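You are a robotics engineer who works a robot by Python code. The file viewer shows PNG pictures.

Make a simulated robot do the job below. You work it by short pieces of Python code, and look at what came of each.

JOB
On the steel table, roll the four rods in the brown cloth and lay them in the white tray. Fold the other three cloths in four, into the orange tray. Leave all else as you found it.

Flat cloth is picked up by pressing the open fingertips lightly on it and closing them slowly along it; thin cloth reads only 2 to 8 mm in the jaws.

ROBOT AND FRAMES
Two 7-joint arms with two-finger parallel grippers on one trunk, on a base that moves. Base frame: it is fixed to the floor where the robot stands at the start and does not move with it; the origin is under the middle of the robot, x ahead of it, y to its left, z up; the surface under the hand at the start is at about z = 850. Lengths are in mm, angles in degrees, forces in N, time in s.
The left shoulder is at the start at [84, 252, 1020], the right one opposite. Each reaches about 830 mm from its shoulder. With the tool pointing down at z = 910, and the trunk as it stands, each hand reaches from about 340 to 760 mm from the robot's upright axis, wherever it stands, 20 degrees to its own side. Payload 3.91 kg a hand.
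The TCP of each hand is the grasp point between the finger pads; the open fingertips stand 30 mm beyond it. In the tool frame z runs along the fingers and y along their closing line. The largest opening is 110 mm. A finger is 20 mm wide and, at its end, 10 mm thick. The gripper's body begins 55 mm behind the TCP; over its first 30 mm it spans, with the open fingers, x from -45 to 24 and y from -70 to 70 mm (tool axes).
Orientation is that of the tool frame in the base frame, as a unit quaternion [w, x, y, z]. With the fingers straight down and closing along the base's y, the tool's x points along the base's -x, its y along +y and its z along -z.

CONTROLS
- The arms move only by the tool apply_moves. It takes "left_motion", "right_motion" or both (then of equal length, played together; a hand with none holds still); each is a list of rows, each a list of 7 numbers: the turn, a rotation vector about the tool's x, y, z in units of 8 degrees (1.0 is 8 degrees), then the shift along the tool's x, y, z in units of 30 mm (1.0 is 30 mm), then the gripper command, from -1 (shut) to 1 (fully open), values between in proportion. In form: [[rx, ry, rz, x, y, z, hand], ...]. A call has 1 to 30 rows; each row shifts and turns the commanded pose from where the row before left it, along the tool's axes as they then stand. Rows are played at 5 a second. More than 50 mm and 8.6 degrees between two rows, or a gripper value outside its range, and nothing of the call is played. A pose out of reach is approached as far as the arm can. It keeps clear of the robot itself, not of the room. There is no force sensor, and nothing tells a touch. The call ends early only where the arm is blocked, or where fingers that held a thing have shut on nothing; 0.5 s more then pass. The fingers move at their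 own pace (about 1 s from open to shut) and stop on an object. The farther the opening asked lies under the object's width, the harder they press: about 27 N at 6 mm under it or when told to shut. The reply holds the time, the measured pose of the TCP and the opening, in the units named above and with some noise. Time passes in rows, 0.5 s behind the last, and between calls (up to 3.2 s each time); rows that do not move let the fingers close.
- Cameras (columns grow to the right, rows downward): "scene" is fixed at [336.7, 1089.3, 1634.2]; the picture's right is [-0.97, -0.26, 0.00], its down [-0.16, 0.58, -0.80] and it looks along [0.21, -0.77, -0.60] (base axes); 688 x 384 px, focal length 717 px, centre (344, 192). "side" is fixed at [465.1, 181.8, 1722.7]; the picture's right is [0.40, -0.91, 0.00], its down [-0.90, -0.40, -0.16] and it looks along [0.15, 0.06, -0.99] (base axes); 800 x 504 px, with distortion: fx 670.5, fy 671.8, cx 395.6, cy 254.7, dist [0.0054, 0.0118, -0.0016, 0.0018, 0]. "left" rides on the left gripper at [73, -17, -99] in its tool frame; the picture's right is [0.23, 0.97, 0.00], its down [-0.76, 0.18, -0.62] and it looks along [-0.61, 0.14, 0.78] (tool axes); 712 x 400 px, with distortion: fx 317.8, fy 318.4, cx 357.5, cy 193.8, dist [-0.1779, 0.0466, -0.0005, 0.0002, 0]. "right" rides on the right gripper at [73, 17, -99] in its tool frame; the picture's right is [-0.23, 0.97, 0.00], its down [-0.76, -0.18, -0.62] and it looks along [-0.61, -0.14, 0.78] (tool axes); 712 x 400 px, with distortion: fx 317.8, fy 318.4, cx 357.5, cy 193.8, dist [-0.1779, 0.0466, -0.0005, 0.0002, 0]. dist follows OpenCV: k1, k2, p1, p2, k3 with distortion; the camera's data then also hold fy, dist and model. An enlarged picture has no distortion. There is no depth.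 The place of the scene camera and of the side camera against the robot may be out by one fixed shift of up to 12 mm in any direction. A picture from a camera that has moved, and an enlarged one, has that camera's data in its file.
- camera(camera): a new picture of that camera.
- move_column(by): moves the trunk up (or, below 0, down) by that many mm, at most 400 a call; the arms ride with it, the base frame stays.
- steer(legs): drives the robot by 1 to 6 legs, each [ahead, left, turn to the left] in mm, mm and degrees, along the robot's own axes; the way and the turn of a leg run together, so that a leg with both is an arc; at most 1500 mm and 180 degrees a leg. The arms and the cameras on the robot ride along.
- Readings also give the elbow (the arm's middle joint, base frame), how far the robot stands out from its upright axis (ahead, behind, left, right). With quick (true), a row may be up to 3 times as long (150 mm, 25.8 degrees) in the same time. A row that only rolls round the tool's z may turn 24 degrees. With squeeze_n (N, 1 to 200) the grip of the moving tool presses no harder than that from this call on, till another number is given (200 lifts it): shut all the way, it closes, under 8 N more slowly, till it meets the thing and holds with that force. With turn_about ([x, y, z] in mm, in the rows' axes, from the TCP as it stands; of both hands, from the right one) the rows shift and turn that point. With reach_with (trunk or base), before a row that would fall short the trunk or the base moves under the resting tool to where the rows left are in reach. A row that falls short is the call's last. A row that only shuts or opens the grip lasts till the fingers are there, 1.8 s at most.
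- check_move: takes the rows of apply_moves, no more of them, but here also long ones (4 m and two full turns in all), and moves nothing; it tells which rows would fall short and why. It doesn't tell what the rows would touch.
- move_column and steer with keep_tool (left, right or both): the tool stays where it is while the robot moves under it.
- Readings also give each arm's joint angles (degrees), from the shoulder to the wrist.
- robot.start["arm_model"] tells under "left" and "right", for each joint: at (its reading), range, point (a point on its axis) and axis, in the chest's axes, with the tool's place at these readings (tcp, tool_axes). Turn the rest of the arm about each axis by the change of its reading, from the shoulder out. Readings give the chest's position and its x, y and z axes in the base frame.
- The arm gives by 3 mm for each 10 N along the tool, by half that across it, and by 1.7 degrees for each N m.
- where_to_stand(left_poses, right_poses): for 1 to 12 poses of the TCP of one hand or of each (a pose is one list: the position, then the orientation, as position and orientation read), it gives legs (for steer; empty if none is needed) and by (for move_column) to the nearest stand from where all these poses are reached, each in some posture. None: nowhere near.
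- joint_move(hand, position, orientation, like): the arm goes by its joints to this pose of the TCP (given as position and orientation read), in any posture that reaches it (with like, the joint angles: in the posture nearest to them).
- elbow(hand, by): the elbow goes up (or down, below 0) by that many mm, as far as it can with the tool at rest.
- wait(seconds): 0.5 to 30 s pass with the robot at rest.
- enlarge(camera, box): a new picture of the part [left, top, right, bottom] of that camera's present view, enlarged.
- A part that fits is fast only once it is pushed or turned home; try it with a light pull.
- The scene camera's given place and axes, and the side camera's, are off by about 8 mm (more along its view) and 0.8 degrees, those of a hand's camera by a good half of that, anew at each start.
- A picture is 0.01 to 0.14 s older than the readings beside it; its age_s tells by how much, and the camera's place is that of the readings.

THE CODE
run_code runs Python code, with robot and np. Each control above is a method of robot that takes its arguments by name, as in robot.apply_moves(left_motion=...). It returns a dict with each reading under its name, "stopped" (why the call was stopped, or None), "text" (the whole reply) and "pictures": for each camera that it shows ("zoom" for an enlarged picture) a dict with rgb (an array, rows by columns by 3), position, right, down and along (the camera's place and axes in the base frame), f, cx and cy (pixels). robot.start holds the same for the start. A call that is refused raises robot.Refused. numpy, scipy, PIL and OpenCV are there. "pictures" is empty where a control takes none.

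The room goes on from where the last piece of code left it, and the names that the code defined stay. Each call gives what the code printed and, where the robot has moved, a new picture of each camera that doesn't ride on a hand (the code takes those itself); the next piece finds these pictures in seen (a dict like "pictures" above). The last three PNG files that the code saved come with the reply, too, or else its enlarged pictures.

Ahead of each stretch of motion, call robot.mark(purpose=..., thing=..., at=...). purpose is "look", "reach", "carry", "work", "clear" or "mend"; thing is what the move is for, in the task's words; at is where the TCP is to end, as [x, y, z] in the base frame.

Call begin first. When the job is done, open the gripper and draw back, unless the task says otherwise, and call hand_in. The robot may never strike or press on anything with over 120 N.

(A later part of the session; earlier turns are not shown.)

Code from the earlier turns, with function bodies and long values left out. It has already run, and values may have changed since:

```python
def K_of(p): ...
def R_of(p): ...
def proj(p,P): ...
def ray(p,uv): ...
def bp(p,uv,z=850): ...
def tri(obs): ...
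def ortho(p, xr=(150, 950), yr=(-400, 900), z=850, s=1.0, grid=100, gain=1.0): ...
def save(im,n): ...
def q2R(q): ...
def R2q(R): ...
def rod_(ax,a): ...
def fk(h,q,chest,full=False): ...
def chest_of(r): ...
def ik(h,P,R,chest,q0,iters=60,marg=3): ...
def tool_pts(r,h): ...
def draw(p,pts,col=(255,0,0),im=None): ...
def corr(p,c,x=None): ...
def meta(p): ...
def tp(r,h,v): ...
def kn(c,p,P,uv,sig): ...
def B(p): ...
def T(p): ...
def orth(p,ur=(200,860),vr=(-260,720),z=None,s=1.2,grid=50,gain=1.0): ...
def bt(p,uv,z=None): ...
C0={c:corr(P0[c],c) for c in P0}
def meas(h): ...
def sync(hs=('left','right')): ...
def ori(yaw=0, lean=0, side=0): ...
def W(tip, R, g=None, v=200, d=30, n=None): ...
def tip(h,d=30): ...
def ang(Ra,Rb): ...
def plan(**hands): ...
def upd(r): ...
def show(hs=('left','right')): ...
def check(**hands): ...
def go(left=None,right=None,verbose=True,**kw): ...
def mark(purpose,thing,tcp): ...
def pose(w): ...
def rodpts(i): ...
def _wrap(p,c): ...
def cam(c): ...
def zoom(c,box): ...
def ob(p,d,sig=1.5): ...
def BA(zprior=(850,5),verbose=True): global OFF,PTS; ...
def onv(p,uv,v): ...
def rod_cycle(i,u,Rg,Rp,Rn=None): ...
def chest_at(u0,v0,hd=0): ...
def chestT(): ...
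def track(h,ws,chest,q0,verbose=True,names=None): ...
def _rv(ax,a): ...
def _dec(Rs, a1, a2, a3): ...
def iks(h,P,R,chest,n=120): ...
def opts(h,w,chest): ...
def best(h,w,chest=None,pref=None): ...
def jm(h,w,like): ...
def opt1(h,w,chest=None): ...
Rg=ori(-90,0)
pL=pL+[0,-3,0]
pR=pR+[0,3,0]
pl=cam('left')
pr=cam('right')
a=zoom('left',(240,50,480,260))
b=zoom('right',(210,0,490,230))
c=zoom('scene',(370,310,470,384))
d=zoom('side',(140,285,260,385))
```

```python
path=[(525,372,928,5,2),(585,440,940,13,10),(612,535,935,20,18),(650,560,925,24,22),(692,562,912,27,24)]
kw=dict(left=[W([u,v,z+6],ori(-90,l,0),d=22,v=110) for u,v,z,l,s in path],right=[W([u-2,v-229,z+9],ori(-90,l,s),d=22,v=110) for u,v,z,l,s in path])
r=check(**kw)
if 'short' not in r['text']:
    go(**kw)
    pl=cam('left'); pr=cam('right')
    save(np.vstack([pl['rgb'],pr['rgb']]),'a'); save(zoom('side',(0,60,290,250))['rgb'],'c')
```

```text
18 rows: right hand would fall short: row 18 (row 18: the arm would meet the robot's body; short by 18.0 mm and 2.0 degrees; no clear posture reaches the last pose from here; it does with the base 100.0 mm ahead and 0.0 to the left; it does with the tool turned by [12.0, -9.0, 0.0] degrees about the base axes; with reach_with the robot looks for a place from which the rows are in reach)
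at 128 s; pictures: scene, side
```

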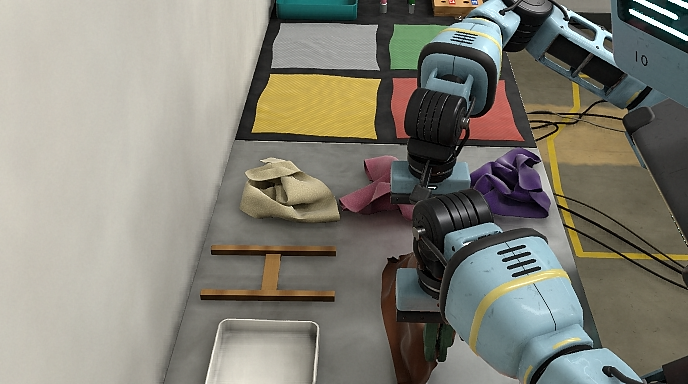

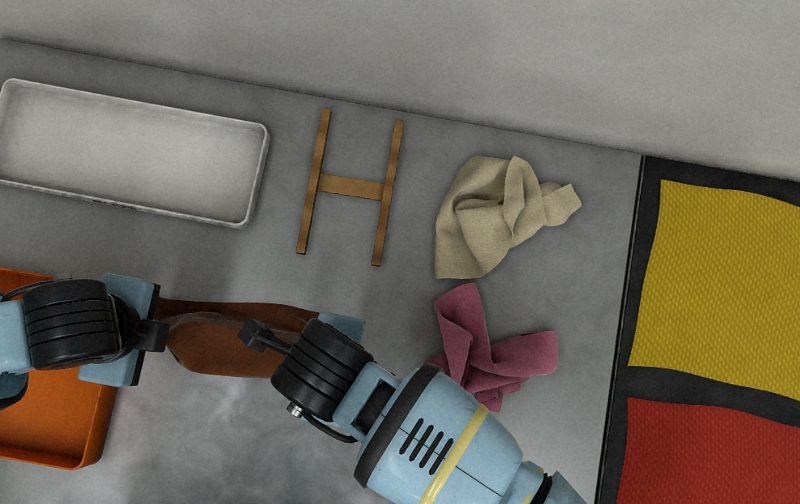

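```python
def mk(path): return dict(left=[W([u,v,z+6],ori(-90,min(l,27),0),d=22,v=110) for u,v,z,l,s in path],right=[W([u-2,v-229,z+9],ori(-90,l,s),d=22,v=110) for u,v,z,l,s in path])
for L_,S_,V_ in [(31,27,555),(34,27,555),(31,31,555),(34,31,560)]:
    path=[(525,372,928,5,2),(585,440,940,14,11),(612,530,935,23,21),(650,V_-2,925,L_-2,S_-1),(692,V_,905,L_,S_),(702,V_,858,L_,S_)]
    kw=mk(path); print(L_,S_,V_); opt1('right',kw['right'][-2]); r=check(**kw)
```

```text
31 27 555
right [694. 329. 908.] d 615 m 17 [130  -6 -89  44 -97  55 -28] elb [ 364.   25. 1053.]
22 rows: every row is in reach
34 27 555
right [694. 329. 908.] d 608 m 18 [ 130   -5  -90   49 -102   54  -23] elb [ 366.   17. 1052.]
22 rows: every row is in reach
31 31 555
right [694. 330. 908.] d 610 m 19 [130  -4 -90  48 -96  52 -26] elb [ 367.   10. 1050.]
22 rows: every row is in reach
34 31 560
right [694. 334. 908.] d 605 m 19 [ 130   -4  -90   50 -101   50  -21] elb [ 368.    9. 1049.]
22 rows: every row is in reach
at 128 s; pictures: scene, side
```

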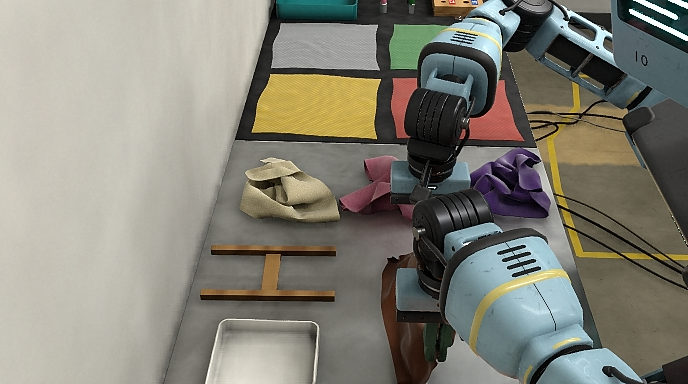

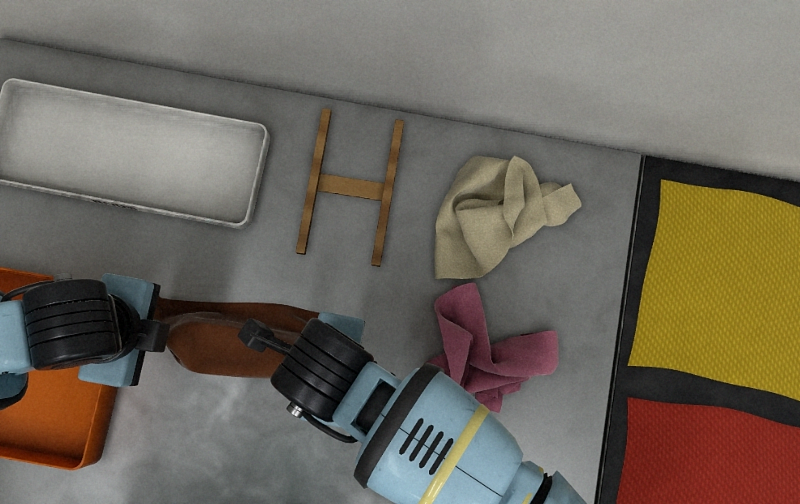

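```python
path=[(525,372,928,5,2),(585,440,940,14,11),(612,530,935,24,21),(650,554,925,31,27),(692,556,905,33,28)]
kw=mk(path); go(**kw)
pl=cam('left'); pr=cam('right')
save(np.vstack([pl['rgb'],pr['rgb']]),'a'); save(zoom('side',(0,60,290,250))['rgb'],'c')
```

```text
19 rows, t 132.8
left tip [695.3 555.8 903.5] err [-0.3 -0.2 -0.4] 0.1 open 4.1 q [134  41 -93  66  84 -72 -64] elb [ 305.  657. 1065.]
right tip [693.6 330.4 907.8] err [-0.5  0.1 -0.2] 0.6 open 4.3 q [ 136   -6 -105   48  -84   46  -24] elb [ 361.   21. 1081.]
at 133 s; pictures: scene, side, a.png, c.png
```

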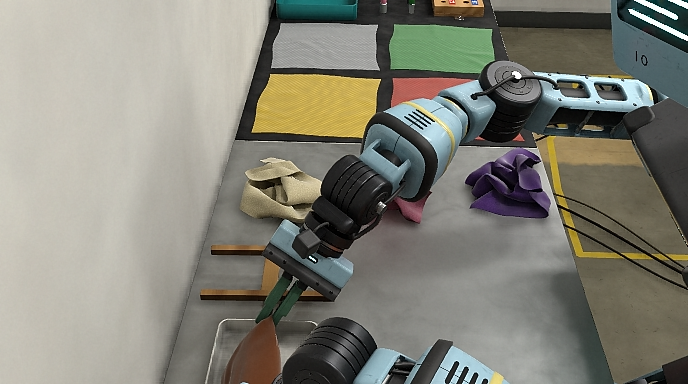

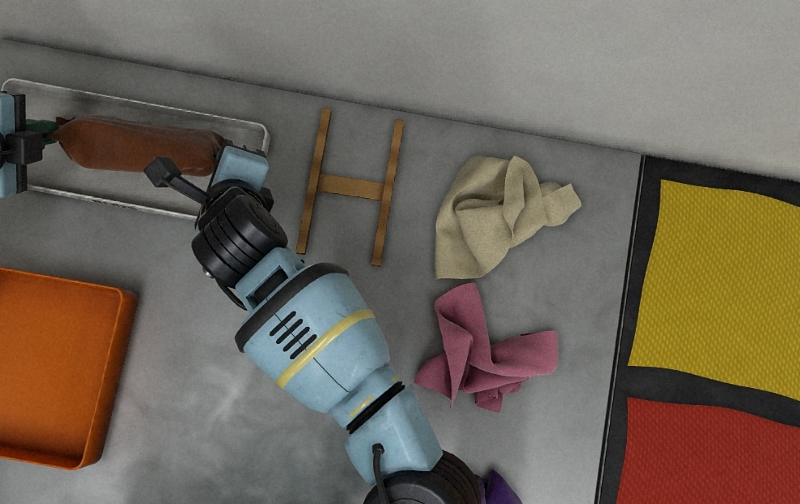

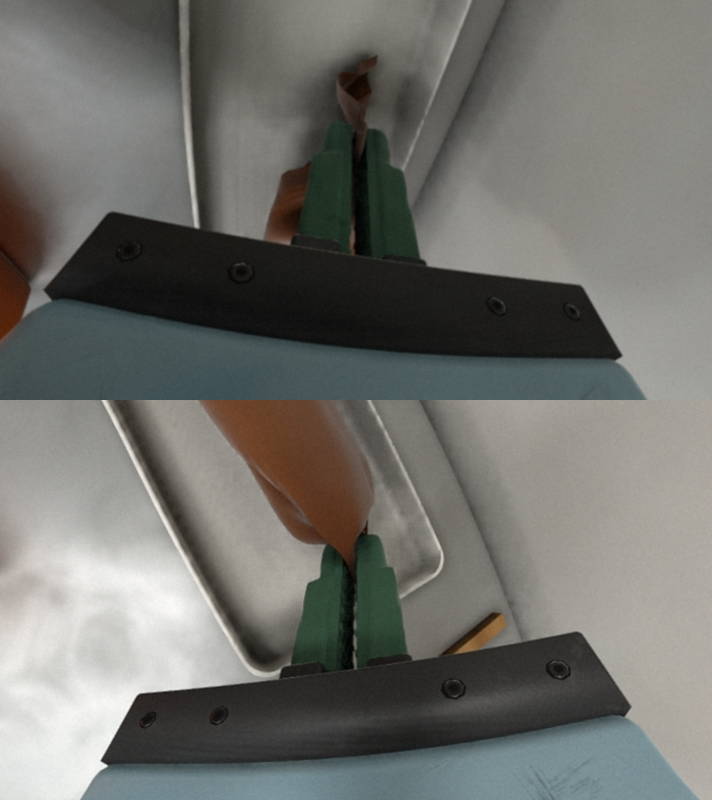

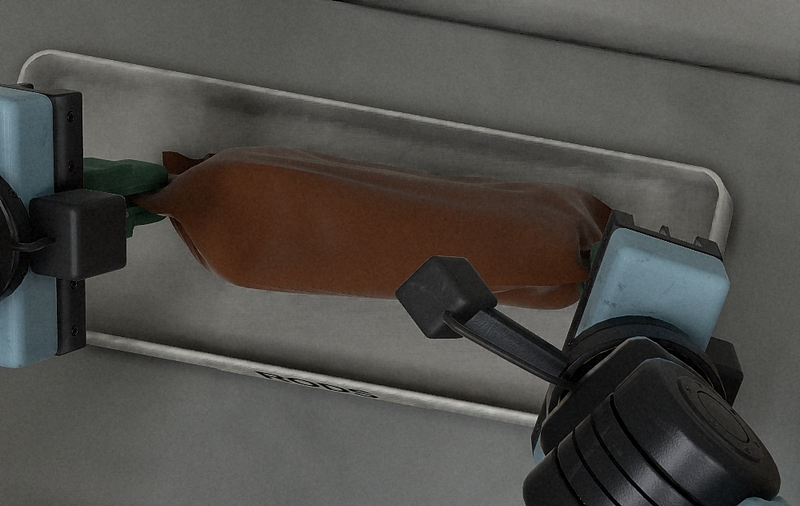

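```python
a=zoom('left',(290,30,430,150)); d=zoom('side',(40,100,130,170)); c=zoom('scene',(200,300,320,384))
save(np.clip(a['rgb']*1.5,0,255).astype(np.uint8),'a'); save(np.clip(d['rgb']*1.6,0,255).astype(np.uint8),'b'); save(c['rgb'],'c')
```

```text
at 133 s; pictures: a.png, b.png, c.png
```

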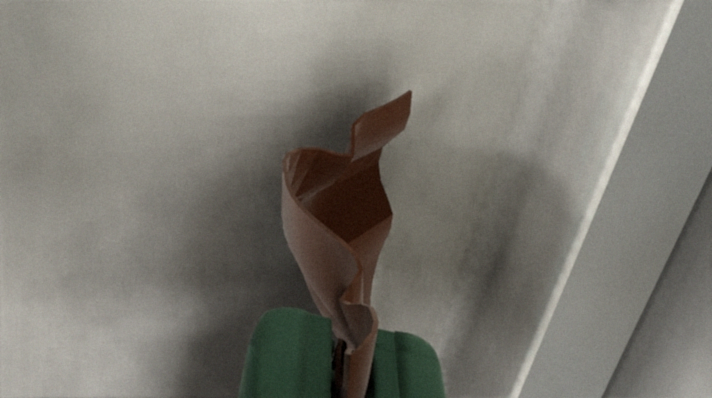

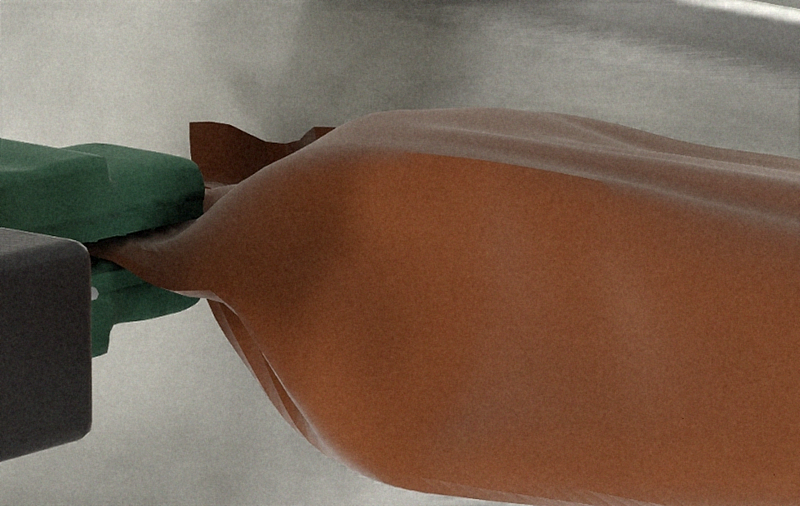

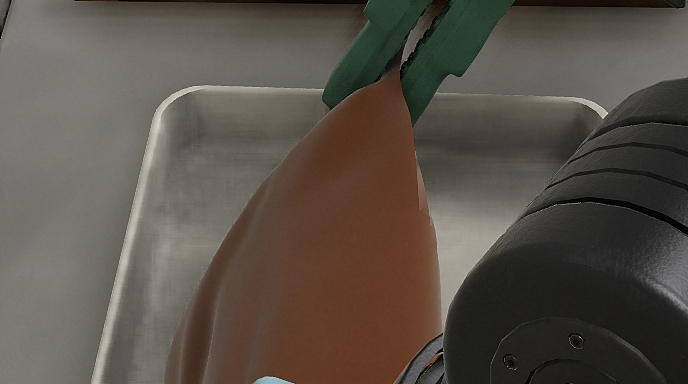

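```python
X,e=tri([(a,(411,91)),(d,(190,122))]); print(T(X),e)
print(bt(d,[(450,109),(400,488),(790,505)],895))
```

```text
[734.07 582.23 849.19] [np.float64(1.7453260267233246), np.float64(1.7453260267233692)]
[[733.73 511.23 895.  ]
 [664.12 502.49 895.  ]
 [673.39 434.03 895.  ]]
at 133 s; pictures: none, as the robot has not moved
```

```python
mark('work','loose end under the roll',W([715,556,858],ori(-90,27)))
def mk2(path,v=60): return dict(left=[W([u,556,z+6],ori(-90,27,0),d=22,v=v) for u,z in path],right=[W([u-1,327,z+9],ori(-90,34,29),d=22,v=v) for u,z in path])
kw=mk2([(686,917),(656,914),(666,900),(686,888),(702,876)])
r=check(**mk2([(686,917),(656,914),(666,900),(686,888),(702,876),(711,860),(711,853)]))
if 'short' not in r['text']:
    go(**kw)
    pl=cam('left'); pr=cam('right')
    save(np.vstack([pl['rgb'],pr['rgb']]),'a'); save(zoom('side',(0,60,290,250))['rgb'],'c')
```

```text
14 rows: every row is in reach
11 rows, t 135.5
left tip [705.3 556.3 874.9] err [-0.2  0.3  0.1] 0.3 open 4.1 q [131  39 -94  63  83 -69 -65] elb [ 313.  649. 1053.]
right tip [704.4 330.6 878.7] err [-0.9  0.4 -0.4] 0.5 open 4.3 q [ 133   -7 -106   45  -86   43  -25] elb [ 363.   26. 1061.]
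at 136 s; pictures: scene, side, a.png, c.png
```

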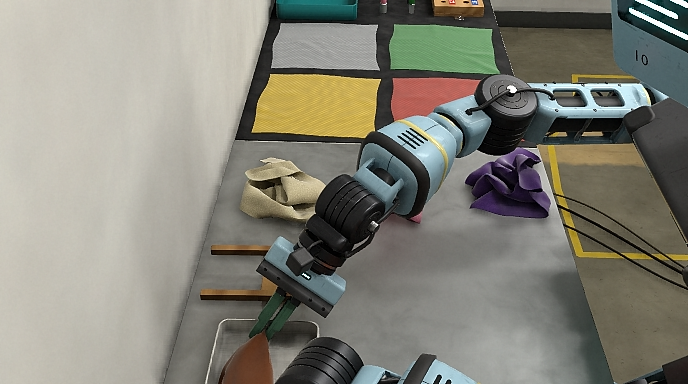

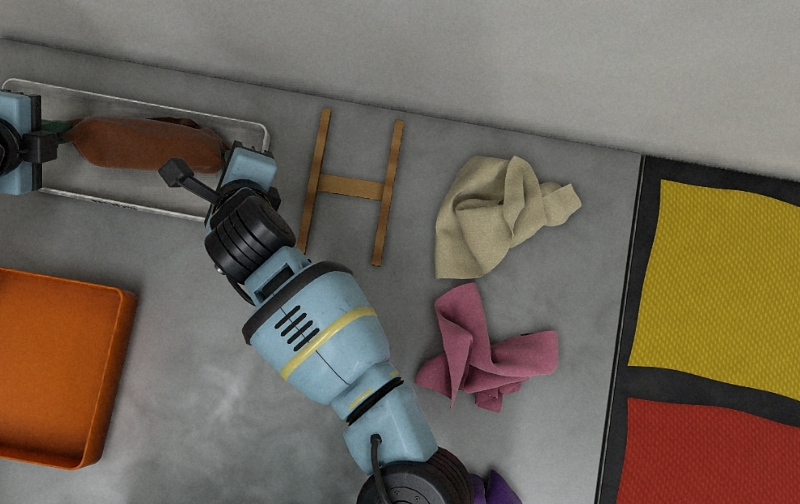

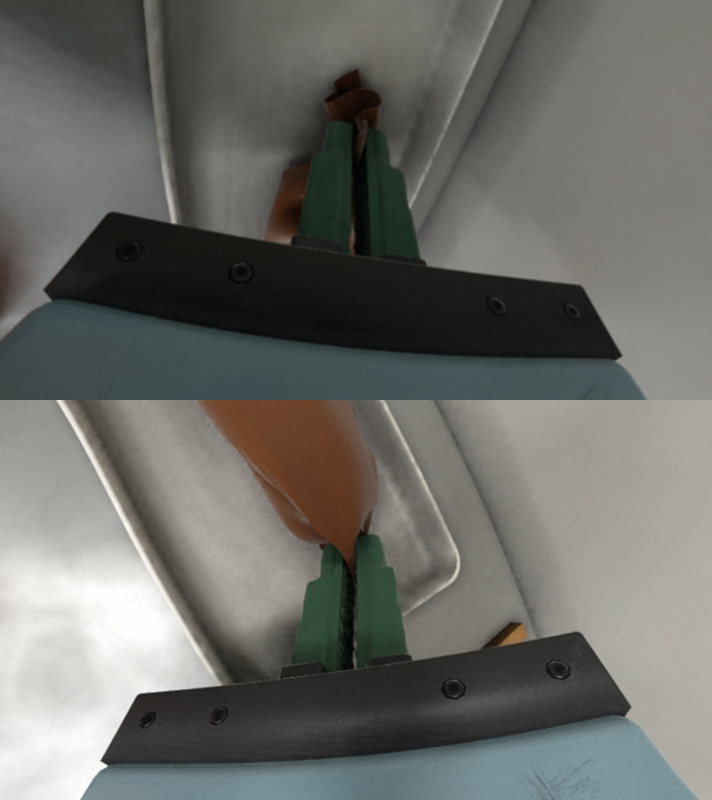

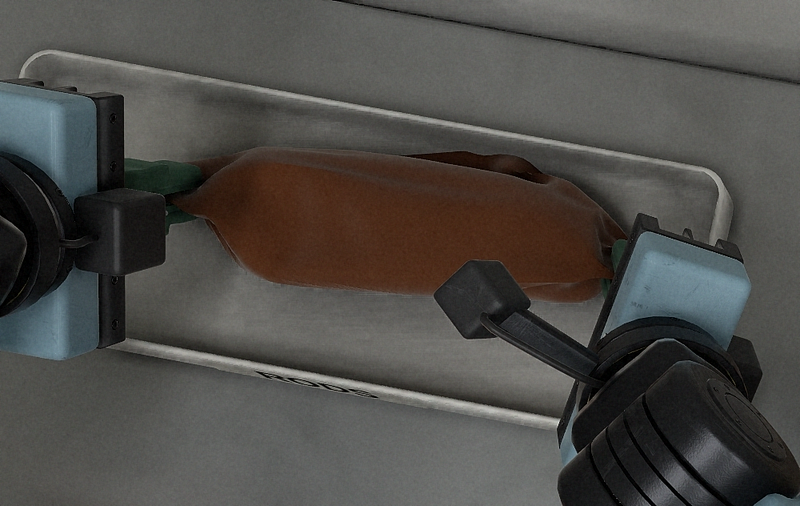

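```python
def mk3(path,v=90): return dict(left=[W([u,556,z+7],ori(-90,min(l,27),0),d=22,v=v) for u,z,l,s in path],right=[W([u-1,327,z+10],ori(-90,l,s),d=22,v=v) for u,z,l,s in path])
p1=[(690,902,33,29),(645,930,25,28),(588,930,13,27),(574,914,10,26),(590,902,10,28)]
p2=[(630,900,13,31),(660,898,19,33)]
p3=[(680,884,26,31),(698,868,31,29),(704,855,32,28)]
r=check(**mk3(p1+p2+p3))
if 'short' not in r['text']:
    mark('mend','loose end under the roll',W([704,556,855],ori(-90,27)))
    go(**mk3(p1))
    pl=cam('left'); pr=cam('right')
    save(np.vstack([pl['rgb'],pr['rgb']]),'a'); save(zoom('side',(0,120,290,310))['rgb'],'c'); save(zoom('scene',(240,270,400,384))['rgb'],'b')
```

```text
22 rows: every row is in reach
12 rows, t 138.7
left tip [591.1 556.7 901.4] err [-0.2  0.6  0.3] 0.1 open 4.1 q [139  48 -96  79  93 -88 -59] elb [ 277.  689. 1078.]
right tip [589.5 331.6 904.6] err [-0.9  1.  -0.4] 0.1 open 4.3 q [137   1 -98  60 -69  61 -31] elb [ 364.  -16. 1089.]
at 139 s; pictures: scene, side, a.png, c.png, b.png
```

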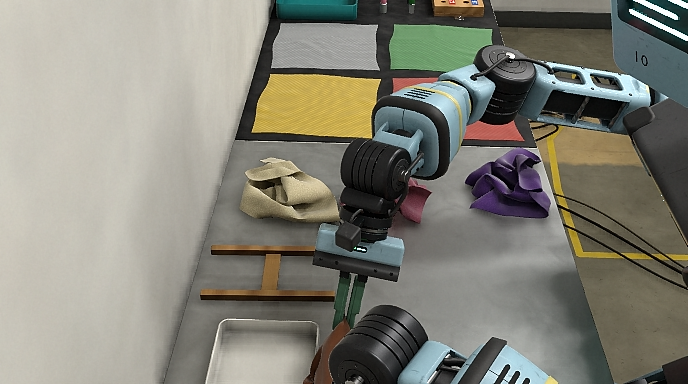

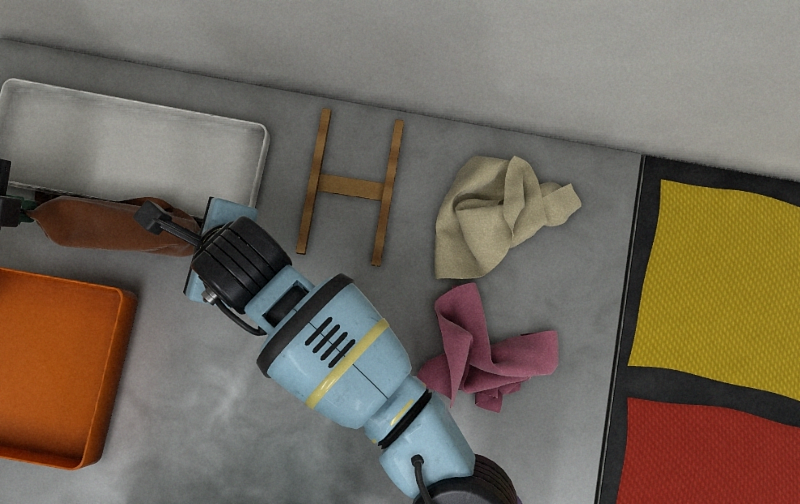

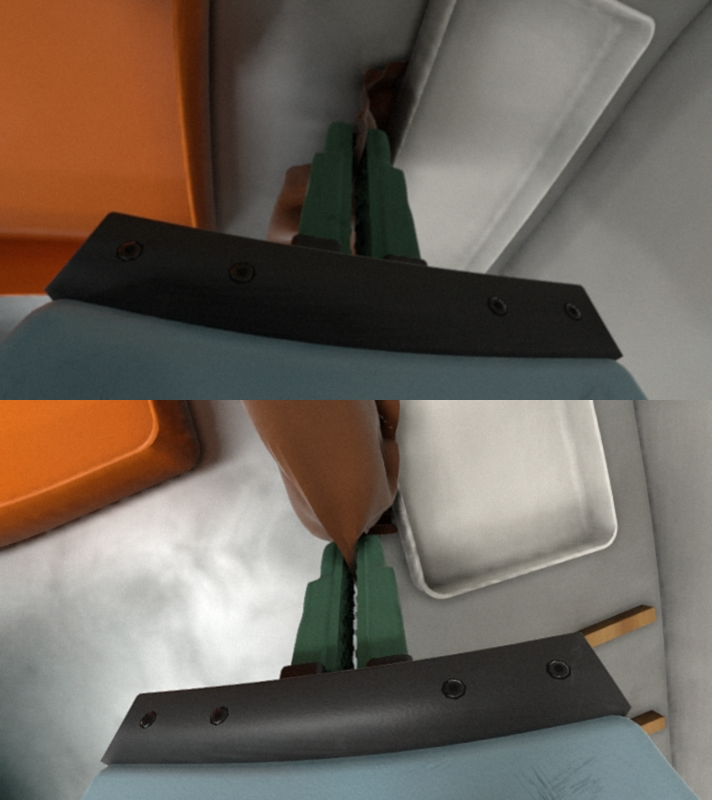

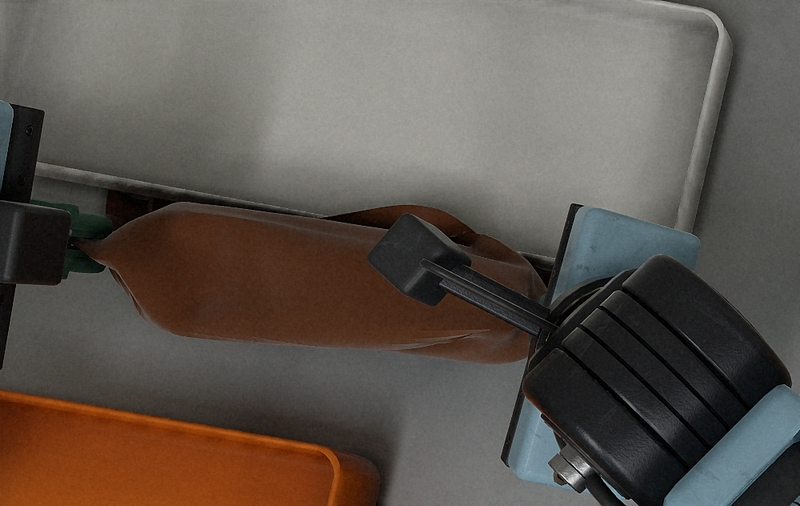

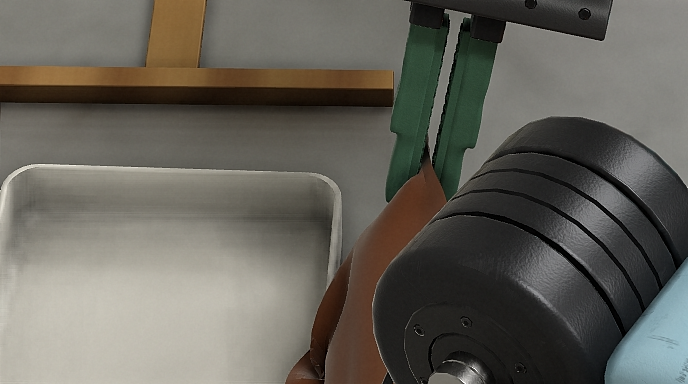

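```python
b=zoom('right',(230,0,480,170)); d=zoom('side',(100,175,220,260)); c=zoom('scene',(280,310,370,384))
save(np.clip(b['rgb']*1.5,0,255).astype(np.uint8),'a'); save(np.clip(d['rgb']*1.9,0,255).astype(np.uint8),'b'); save(np.clip(c['rgb']*1.4,0,255).astype(np.uint8),'c')
```

```text
at 139 s; pictures: a.png, b.png, c.png
```

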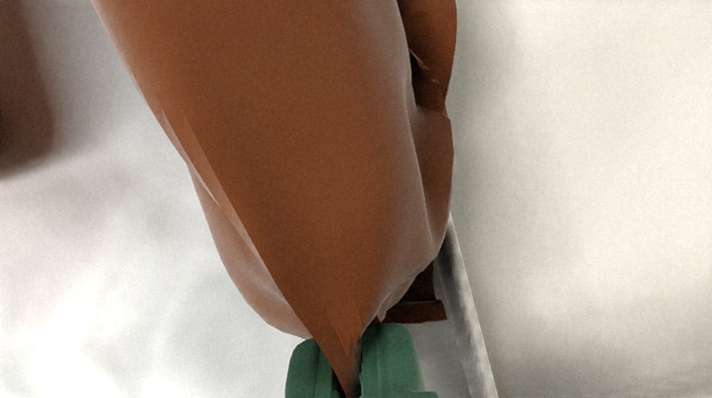

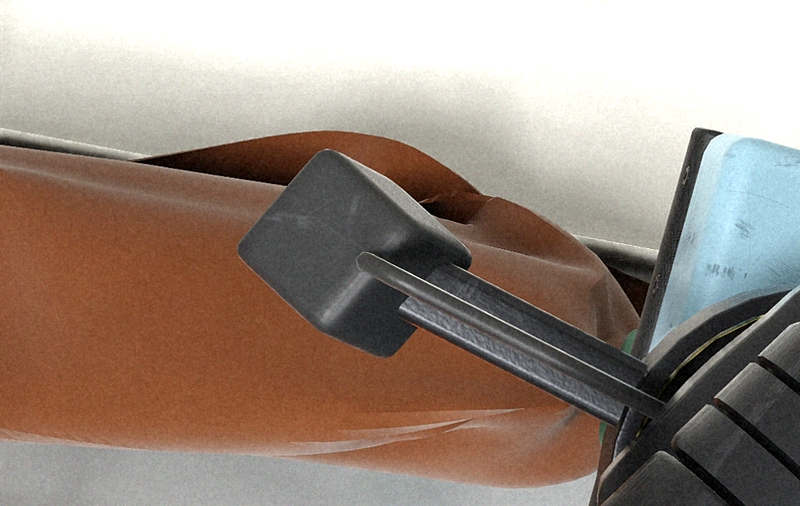

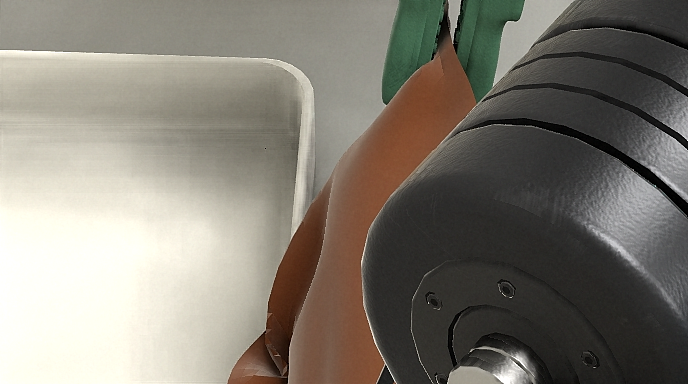

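```python
go(**mk3([(576,901,8,27),(566,893,6,26)],v=50))
b=zoom('right',(230,0,480,170)); d=zoom('side',(20,175,220,275)); a=zoom('left',(250,30,470,260))
save(np.clip(b['rgb']*1.5,0,255).astype(np.uint8),'a'); save(np.clip(d['rgb']*1.7,0,255).astype(np.uint8),'b'); save(np.clip(a['rgb']*1.4,0,255).astype(np.uint8),'c')
```

```text
4 rows, t 140.1
left tip [566.2 555.9 892.4] err [-0.7 -0.1  0.3] 0.1 open 4.1 q [138  50 -95  82  95 -91 -57] elb [ 271.  697. 1074.]
right tip [565.1 330.7 895.5] err [-0.7  0.1 -0.4] 0.2 open 4.3 q [137   1 -97  62 -68  64 -30] elb [ 365.  -18. 1088.]
at 141 s; pictures: scene, side, a.png, b.png, c.png
```

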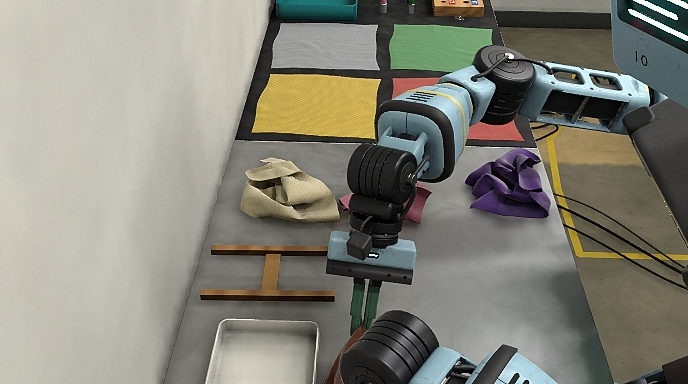

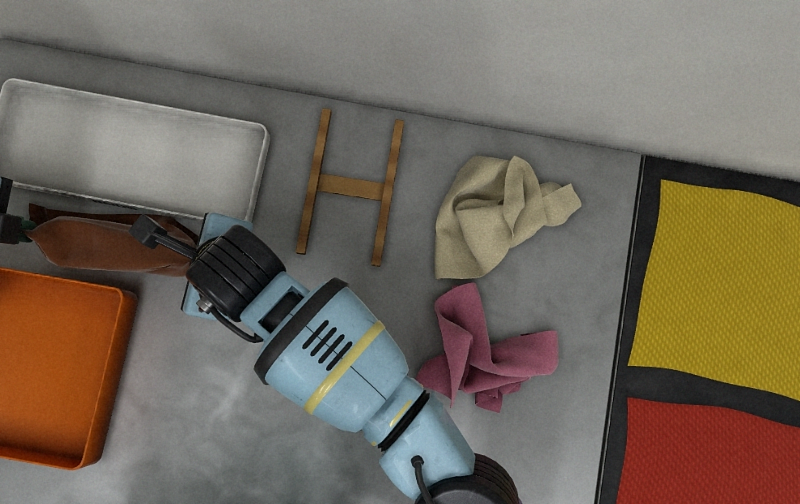

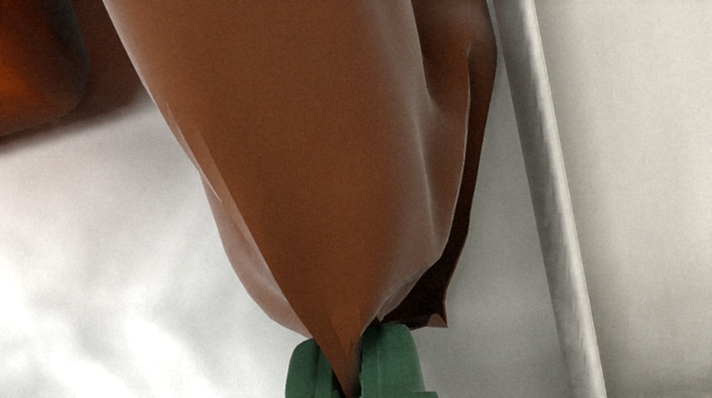

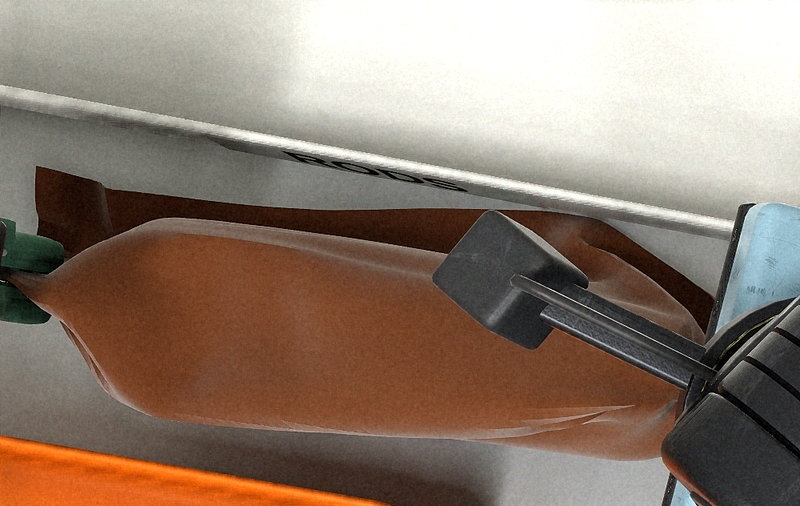

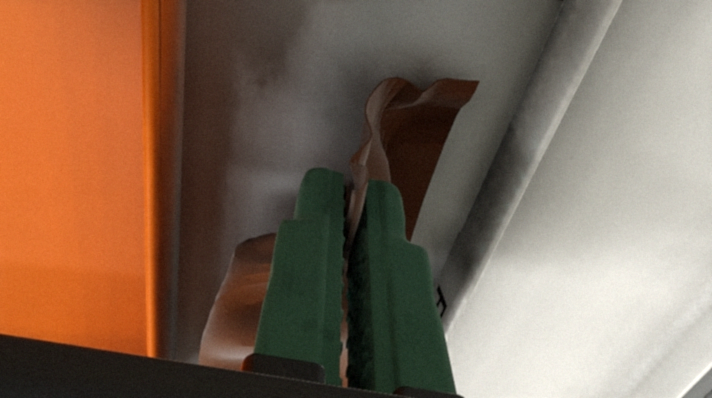

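```python
kw=mk3([(595,898,8,28),(630,898,12,31),(659,897,19,33),(680,882,26,31),(699,866,31,29)],v=70)
r=check(**kw)
if 'short' not in r['text']:
    go(**kw)
    b=zoom('right',(230,0,480,170)); d=zoom('side',(0,70,290,240)); a=zoom('left',(250,30,470,260))
    save(np.clip(b['rgb']*1.5,0,255).astype(np.uint8),'a'); save(np.clip(d['rgb']*1.7,0,255).astype(np.uint8),'b'); save(np.clip(a['rgb']*1.4,0,255).astype(np.uint8),'c')
```

```text
12 rows: every row is in reach
12 rows, t 143.3
left tip [693.1 555.8 876.2] err [-9.4 -0.1 10.4] 0.3 open 4.3 q [132  40 -94  65  84 -68 -64] elb [ 308.  655. 1053.]
right tip [686.1 333.2 881.5] err [-15.5   2.4  11.6] 1.3 open 5.2 q [ 133   -6 -104   46  -82   45  -28] elb [ 363.   23. 1060.]
at 145 s; pictures: scene, side, a.png, b.png, c.png
```

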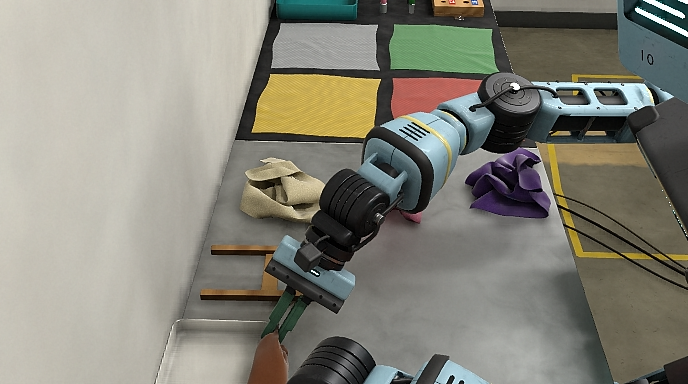

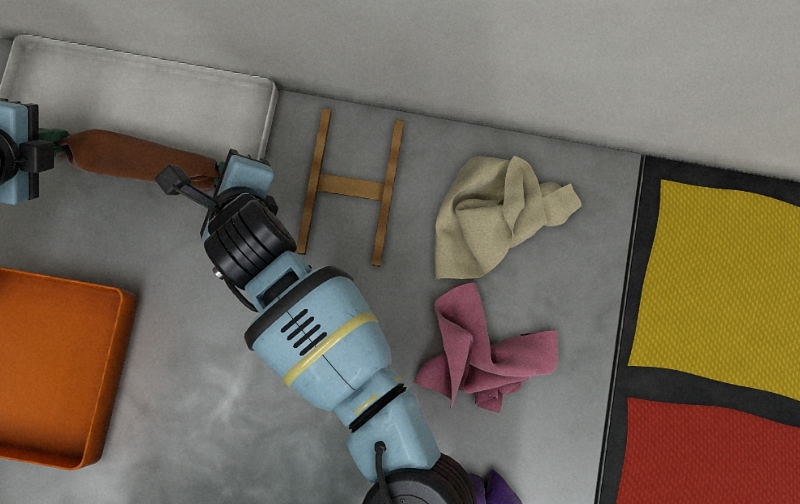

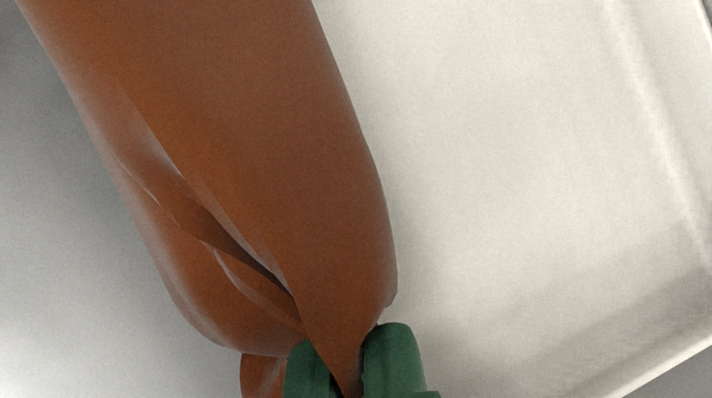

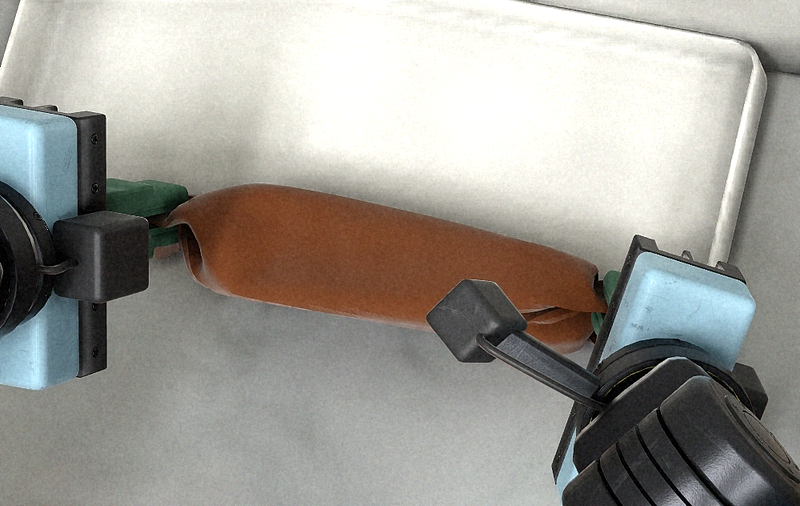

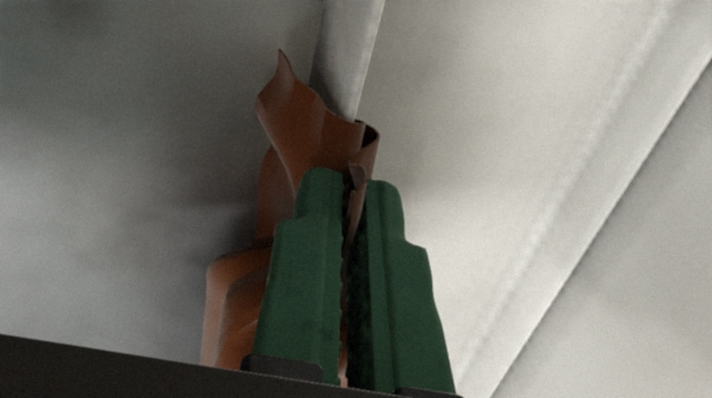

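```python
mark('mend','rolled rods',W([680,556,912],ori(-90,27)))
kw=mk3([(680,884,30,29),(676,912,29,29)],v=80)
go(**kw)
b=zoom('right',(200,0,500,200)); d=zoom('side',(0,20,290,240)); a=zoom('left',(220,20,500,260))
save(np.clip(b['rgb']*1.5,0,255).astype(np.uint8),'a'); save(np.clip(d['rgb']*1.5,0,255).astype(np.uint8),'b'); save(np.clip(a['rgb']*1.4,0,255).astype(np.uint8),'c')
```

```text
4 rows, t 146.1
left tip [680.  556.4 912.5] err [0.5 0.4 0.7] 0.2 open 4.1 q [136  43 -95  70  84 -72 -62] elb [ 295.  669. 1073.]
right tip [678.8 330.5 915.6] err [-0.   0.  -0.2] 0.3 open 4.3 q [ 137   -4 -103   50  -81   49  -27] elb [ 361.   11. 1087.]
at 146 s; pictures: scene, side, a.png, b.png, c.png
```

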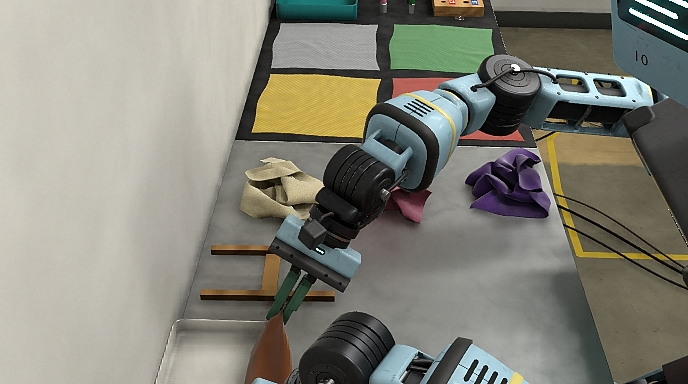

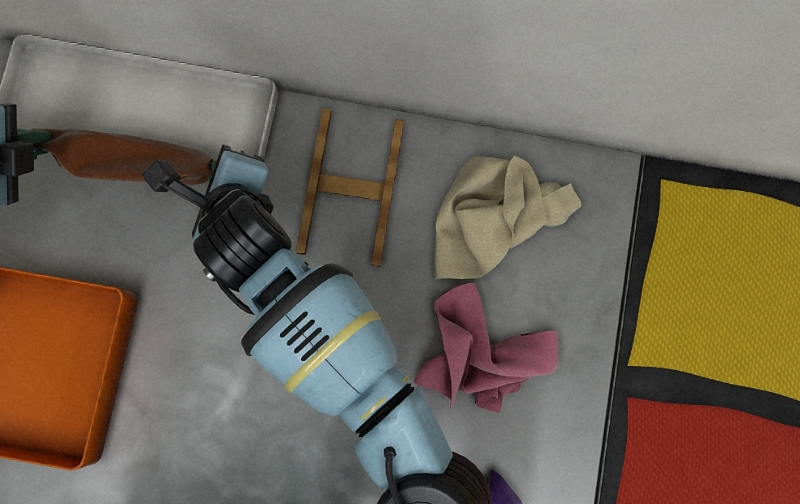

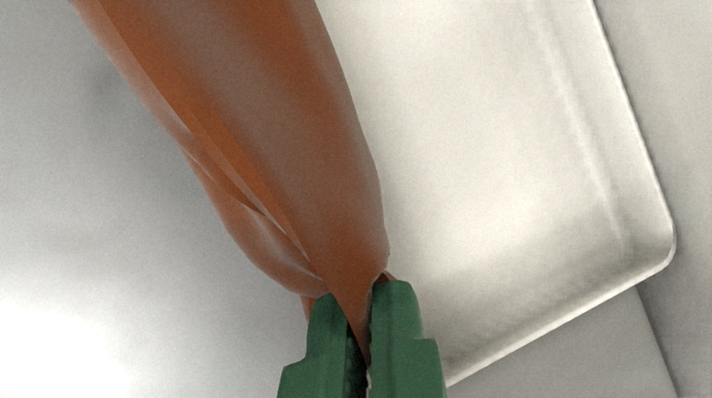

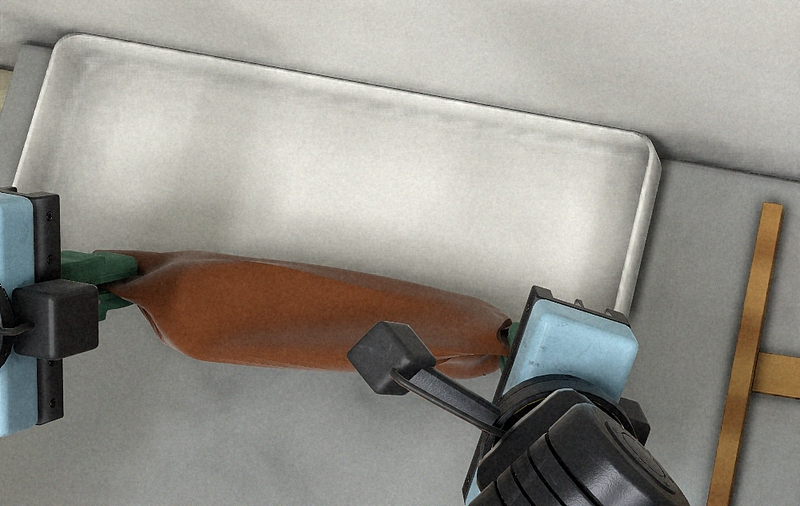

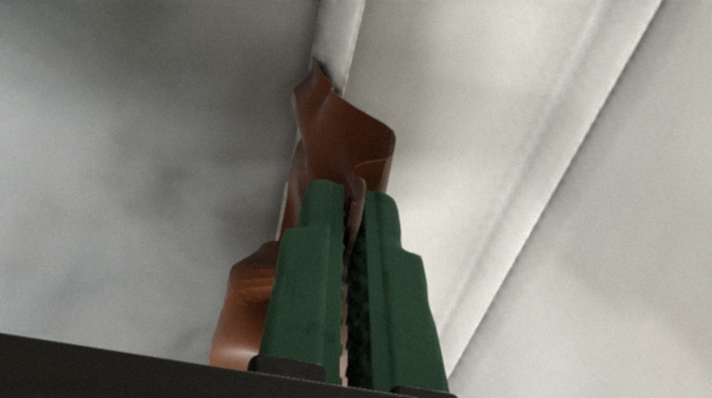

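```python
print('tray',bt(d,[(70,35),(640,133),(655,165),(622,305),(18,180)],873))
print('tray before',bt(C0['side'],[(12,80),(258,123),(268,135),(250,215)],873))
for uv in [(165,338),(190,358),(155,322)]:
    for ua in [(231,268),(212,355),(255,248)]:
        X,e=tri([(a,ua),(d,uv)]); print(uv,ua,T(X),round(e[0],1))
print('rim near',bt(a,[(330,10),(325,60)],873))
```

```text
tray [[832.55 645.06 873.  ]
 [832.75 302.88 873.  ]
 [815.13 290.26 873.  ]
 [729.39 291.43 873.  ]
 [740.44 650.9  873.  ]]
tray before [[766.89 640.   873.  ]
 [768.33 304.15 873.  ]
 [754.58 287.65 873.  ]
 [645.   288.05 873.  ]]
(165, 338) (231, 268) [655.74 528.5  897.66] 3.3
(165, 338) (212, 355) [647.73 514.79 921.32] 6.5
(165, 338) (255, 248) [660.73 532.3  892.7 ] 0.7
(190, 358) (231, 268) [654.48 519.53 886.1 ] 1.8
(190, 358) (212, 355) [645.93 504.85 911.84] 1.8
(190, 358) (255, 248) [659.75 523.7  881.07] 6.2
(155, 322) (231, 268) [658.28 532.27 902.89] 7.5
(155, 322) (212, 355) [650.42 519.02 925.79] 10.5
(155, 322) (255, 248) [663.23 535.89 897.81] 3.6
rim near [[682.41 601.35 873.  ]
 [683.87 587.61 873.  ]]
at 146 s; pictures: none, as the robot has not moved
```

```python
def mk4(path,v=60): return dict(left=[W([u,557,z+7],ori(-90,min(l,31),0),d=22,v=v) for u,z,l,s in path],right=[W([u-1,329,z+10],ori(-90,l,s),d=22,v=v) for u,z,l,s in path])
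pa=[(700,913,34,30),(726,910,39,30),(735,896,41,29),(741,878,42,28)]
pb=[(743,860,42,27)]
for w in mk4(pa+pb)['right']: opt1('right',w)
r=check(**mk4(pa+pb))
if 'short' not in r['text']:
    mark('carry','rolled rods',W([746,557,860],ori(-90,31)))
    go(**mk4(pa))
    b=zoom('right',(200,0,500,200)); d=zoom('side',(0,20,290,240)); a=zoom('left',(220,20,500,260))
    save(np.clip(b['rgb']*1.5,0,255).astype(np.uint8),'a'); save(np.clip(d['rgb']*1.5,0,255).astype(np.uint8),'b'); save(np.clip(a['rgb']*1.4,0,255).astype(np.uint8),'c')
```

```text
right [703. 332. 917.] d 613 m 17 [130  -6 -89  45 -99  51 -25] elb [ 365.   21. 1053.]
right [730. 332. 915.] d 625 m 14 [ 128   -9  -89   38 -104   48  -26] elb [ 361.   42. 1044.]
right [739. 332. 901.] d 629 m 12 [ 127  -11  -89   34 -107   46  -27] elb [ 359.   53. 1034.]
right [745. 332. 883.] d 633 m 10 [ 125  -13  -89   30 -108   44  -28] elb [ 356.   64. 1024.]
right [747. 332. 865.] d 636 m 8 [ 123  -15  -89   27 -109   43  -30] elb [ 352.   74. 1014.]
11 rows: every row is in reach
9 rows, t 149.2
left tip [744.7 557.3 878.6] err [-0.4  0.3  0.4] 0.4 open 4.1 q [130  34 -92  51  83 -64 -70] elb [ 330.  622. 1048.]
right tip [744.5 331.7 882.7] err [-0.8 -0.1 -0. ] 0.3 open 4.3 q [ 127  -13  -96   31 -102   42  -27] elb [ 355.   64. 1031.]
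at 149 s; pictures: scene, side, a.png, b.png, c.png
```

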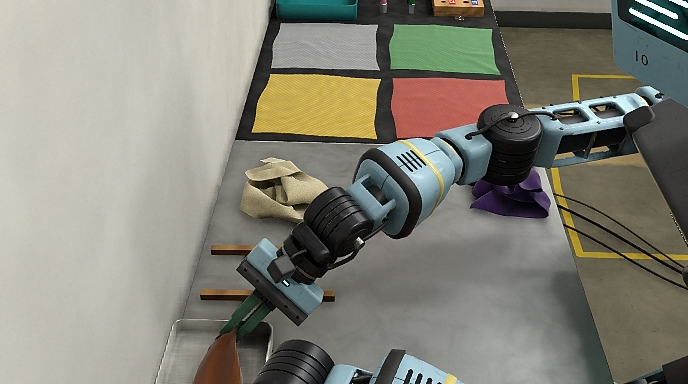

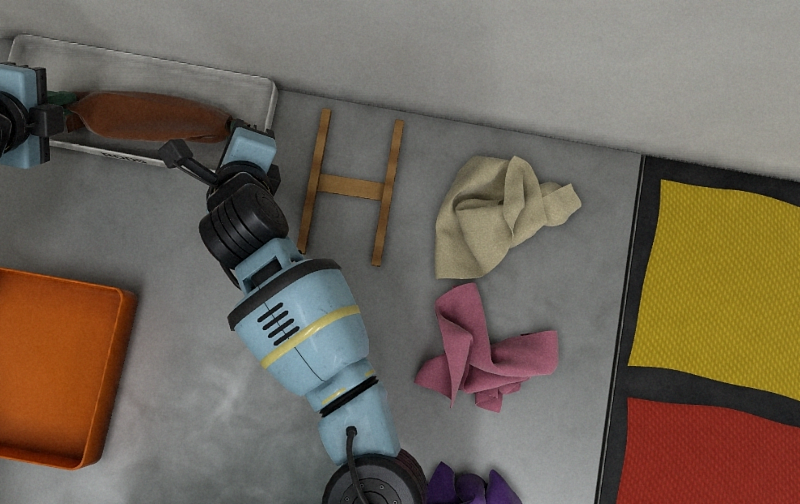

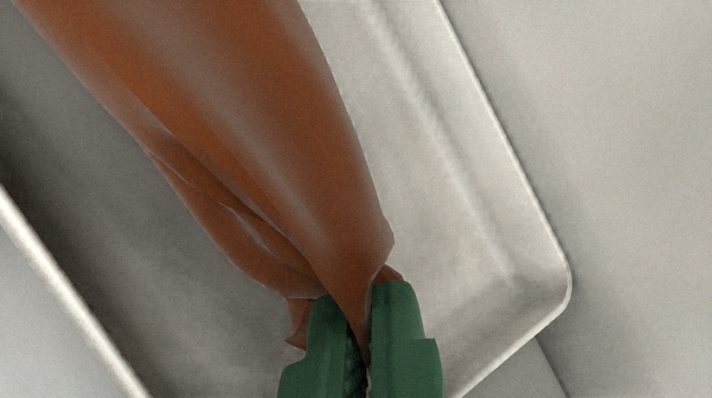

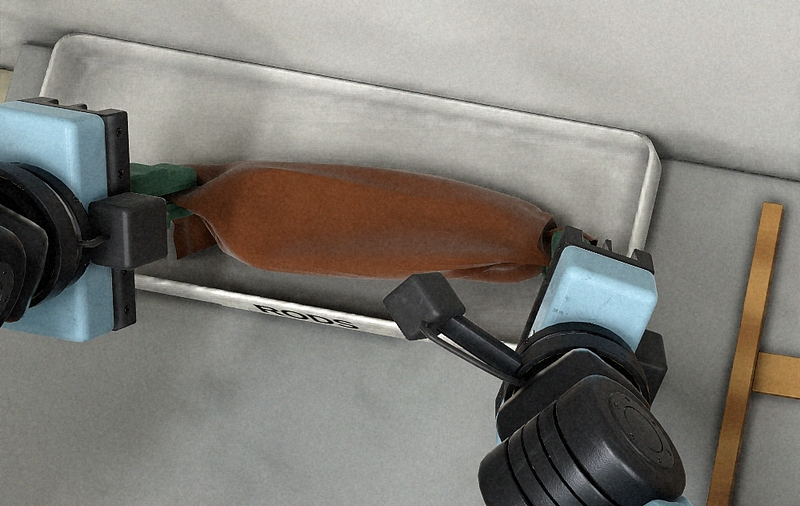

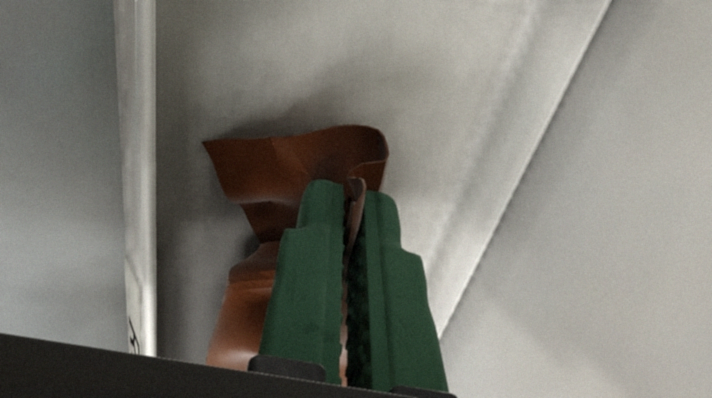

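```python
kw=mk4([(742,864,42,27)],v=40); go(**kw)
wl=kw['left'][0]; wr=kw['right'][0]
go(left=[dict(wl,g=24,n=1)],right=[dict(wr,g=24,n=1)])
mark('clear','rolled rods',W([722,590,890],wl['R']))
kw=dict(left=[dict(wl,p=wl['p']-wl['R'][:,2]*30+[0,8,4],g=26,v=60)],right=[dict(wr,p=wr['p']-wr['R'][:,2]*32+[0,0,8],g=26,v=60)])
go(**kw)
b=zoom('right',(150,0,500,230)); d=zoom('side',(0,20,290,240)); a=zoom('left',(180,20,500,260))
save(np.clip(b['rgb']*1.5,0,255).astype(np.uint8),'a'); save(np.clip(d['rgb']*1.5,0,255).astype(np.uint8),'b'); save(np.clip(a['rgb']*1.4,0,255).astype(np.uint8),'c')
```

```text
2 rows, t 150.3
left tip [744.9 557.4 866.2] err [-1.2  0.4  2. ] 0.3 open 4.1 q [130  34 -94  52  84 -62 -70] elb [ 330.  623. 1043.]
right tip [744.6 331.3 869.4] err [-1.6 -0.6  0.7] 0.4 open 4.3 q [ 126  -14  -96   30 -102   42  -28] elb [ 355.   66. 1024.]
1 rows, t 151.9
left tip [745.4 557.5 864.1] err [-0.7  0.5 -0.1] 0.3 open 24.1 q [129  34 -94  51  84 -62 -70] elb [ 331.  621. 1042.]
right tip [745.2 330.8 870.7] err [-1.1 -1.   2. ] 0.3 open 23.8 q [ 126  -14  -96   29 -102   42  -28] elb [ 353.   69. 1024.]
4 rows, t 153.2
left tip [730.9 566.4 893.1] err [ 0.2  1.3 -0.8] 0.2 open 24.1 q [132  37 -93  57  83 -66 -69] elb [ 319.  640. 1055.]
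right tip [723.6 320.5 898.4] err [-1.2 -0.4  0.6] 0.3 open 24.4 q [ 131   -6  -98   47 -106   45  -16] elb [ 365.   22. 1051.]
at 153 s; pictures: scene, side, a.png, b.png, c.png
```

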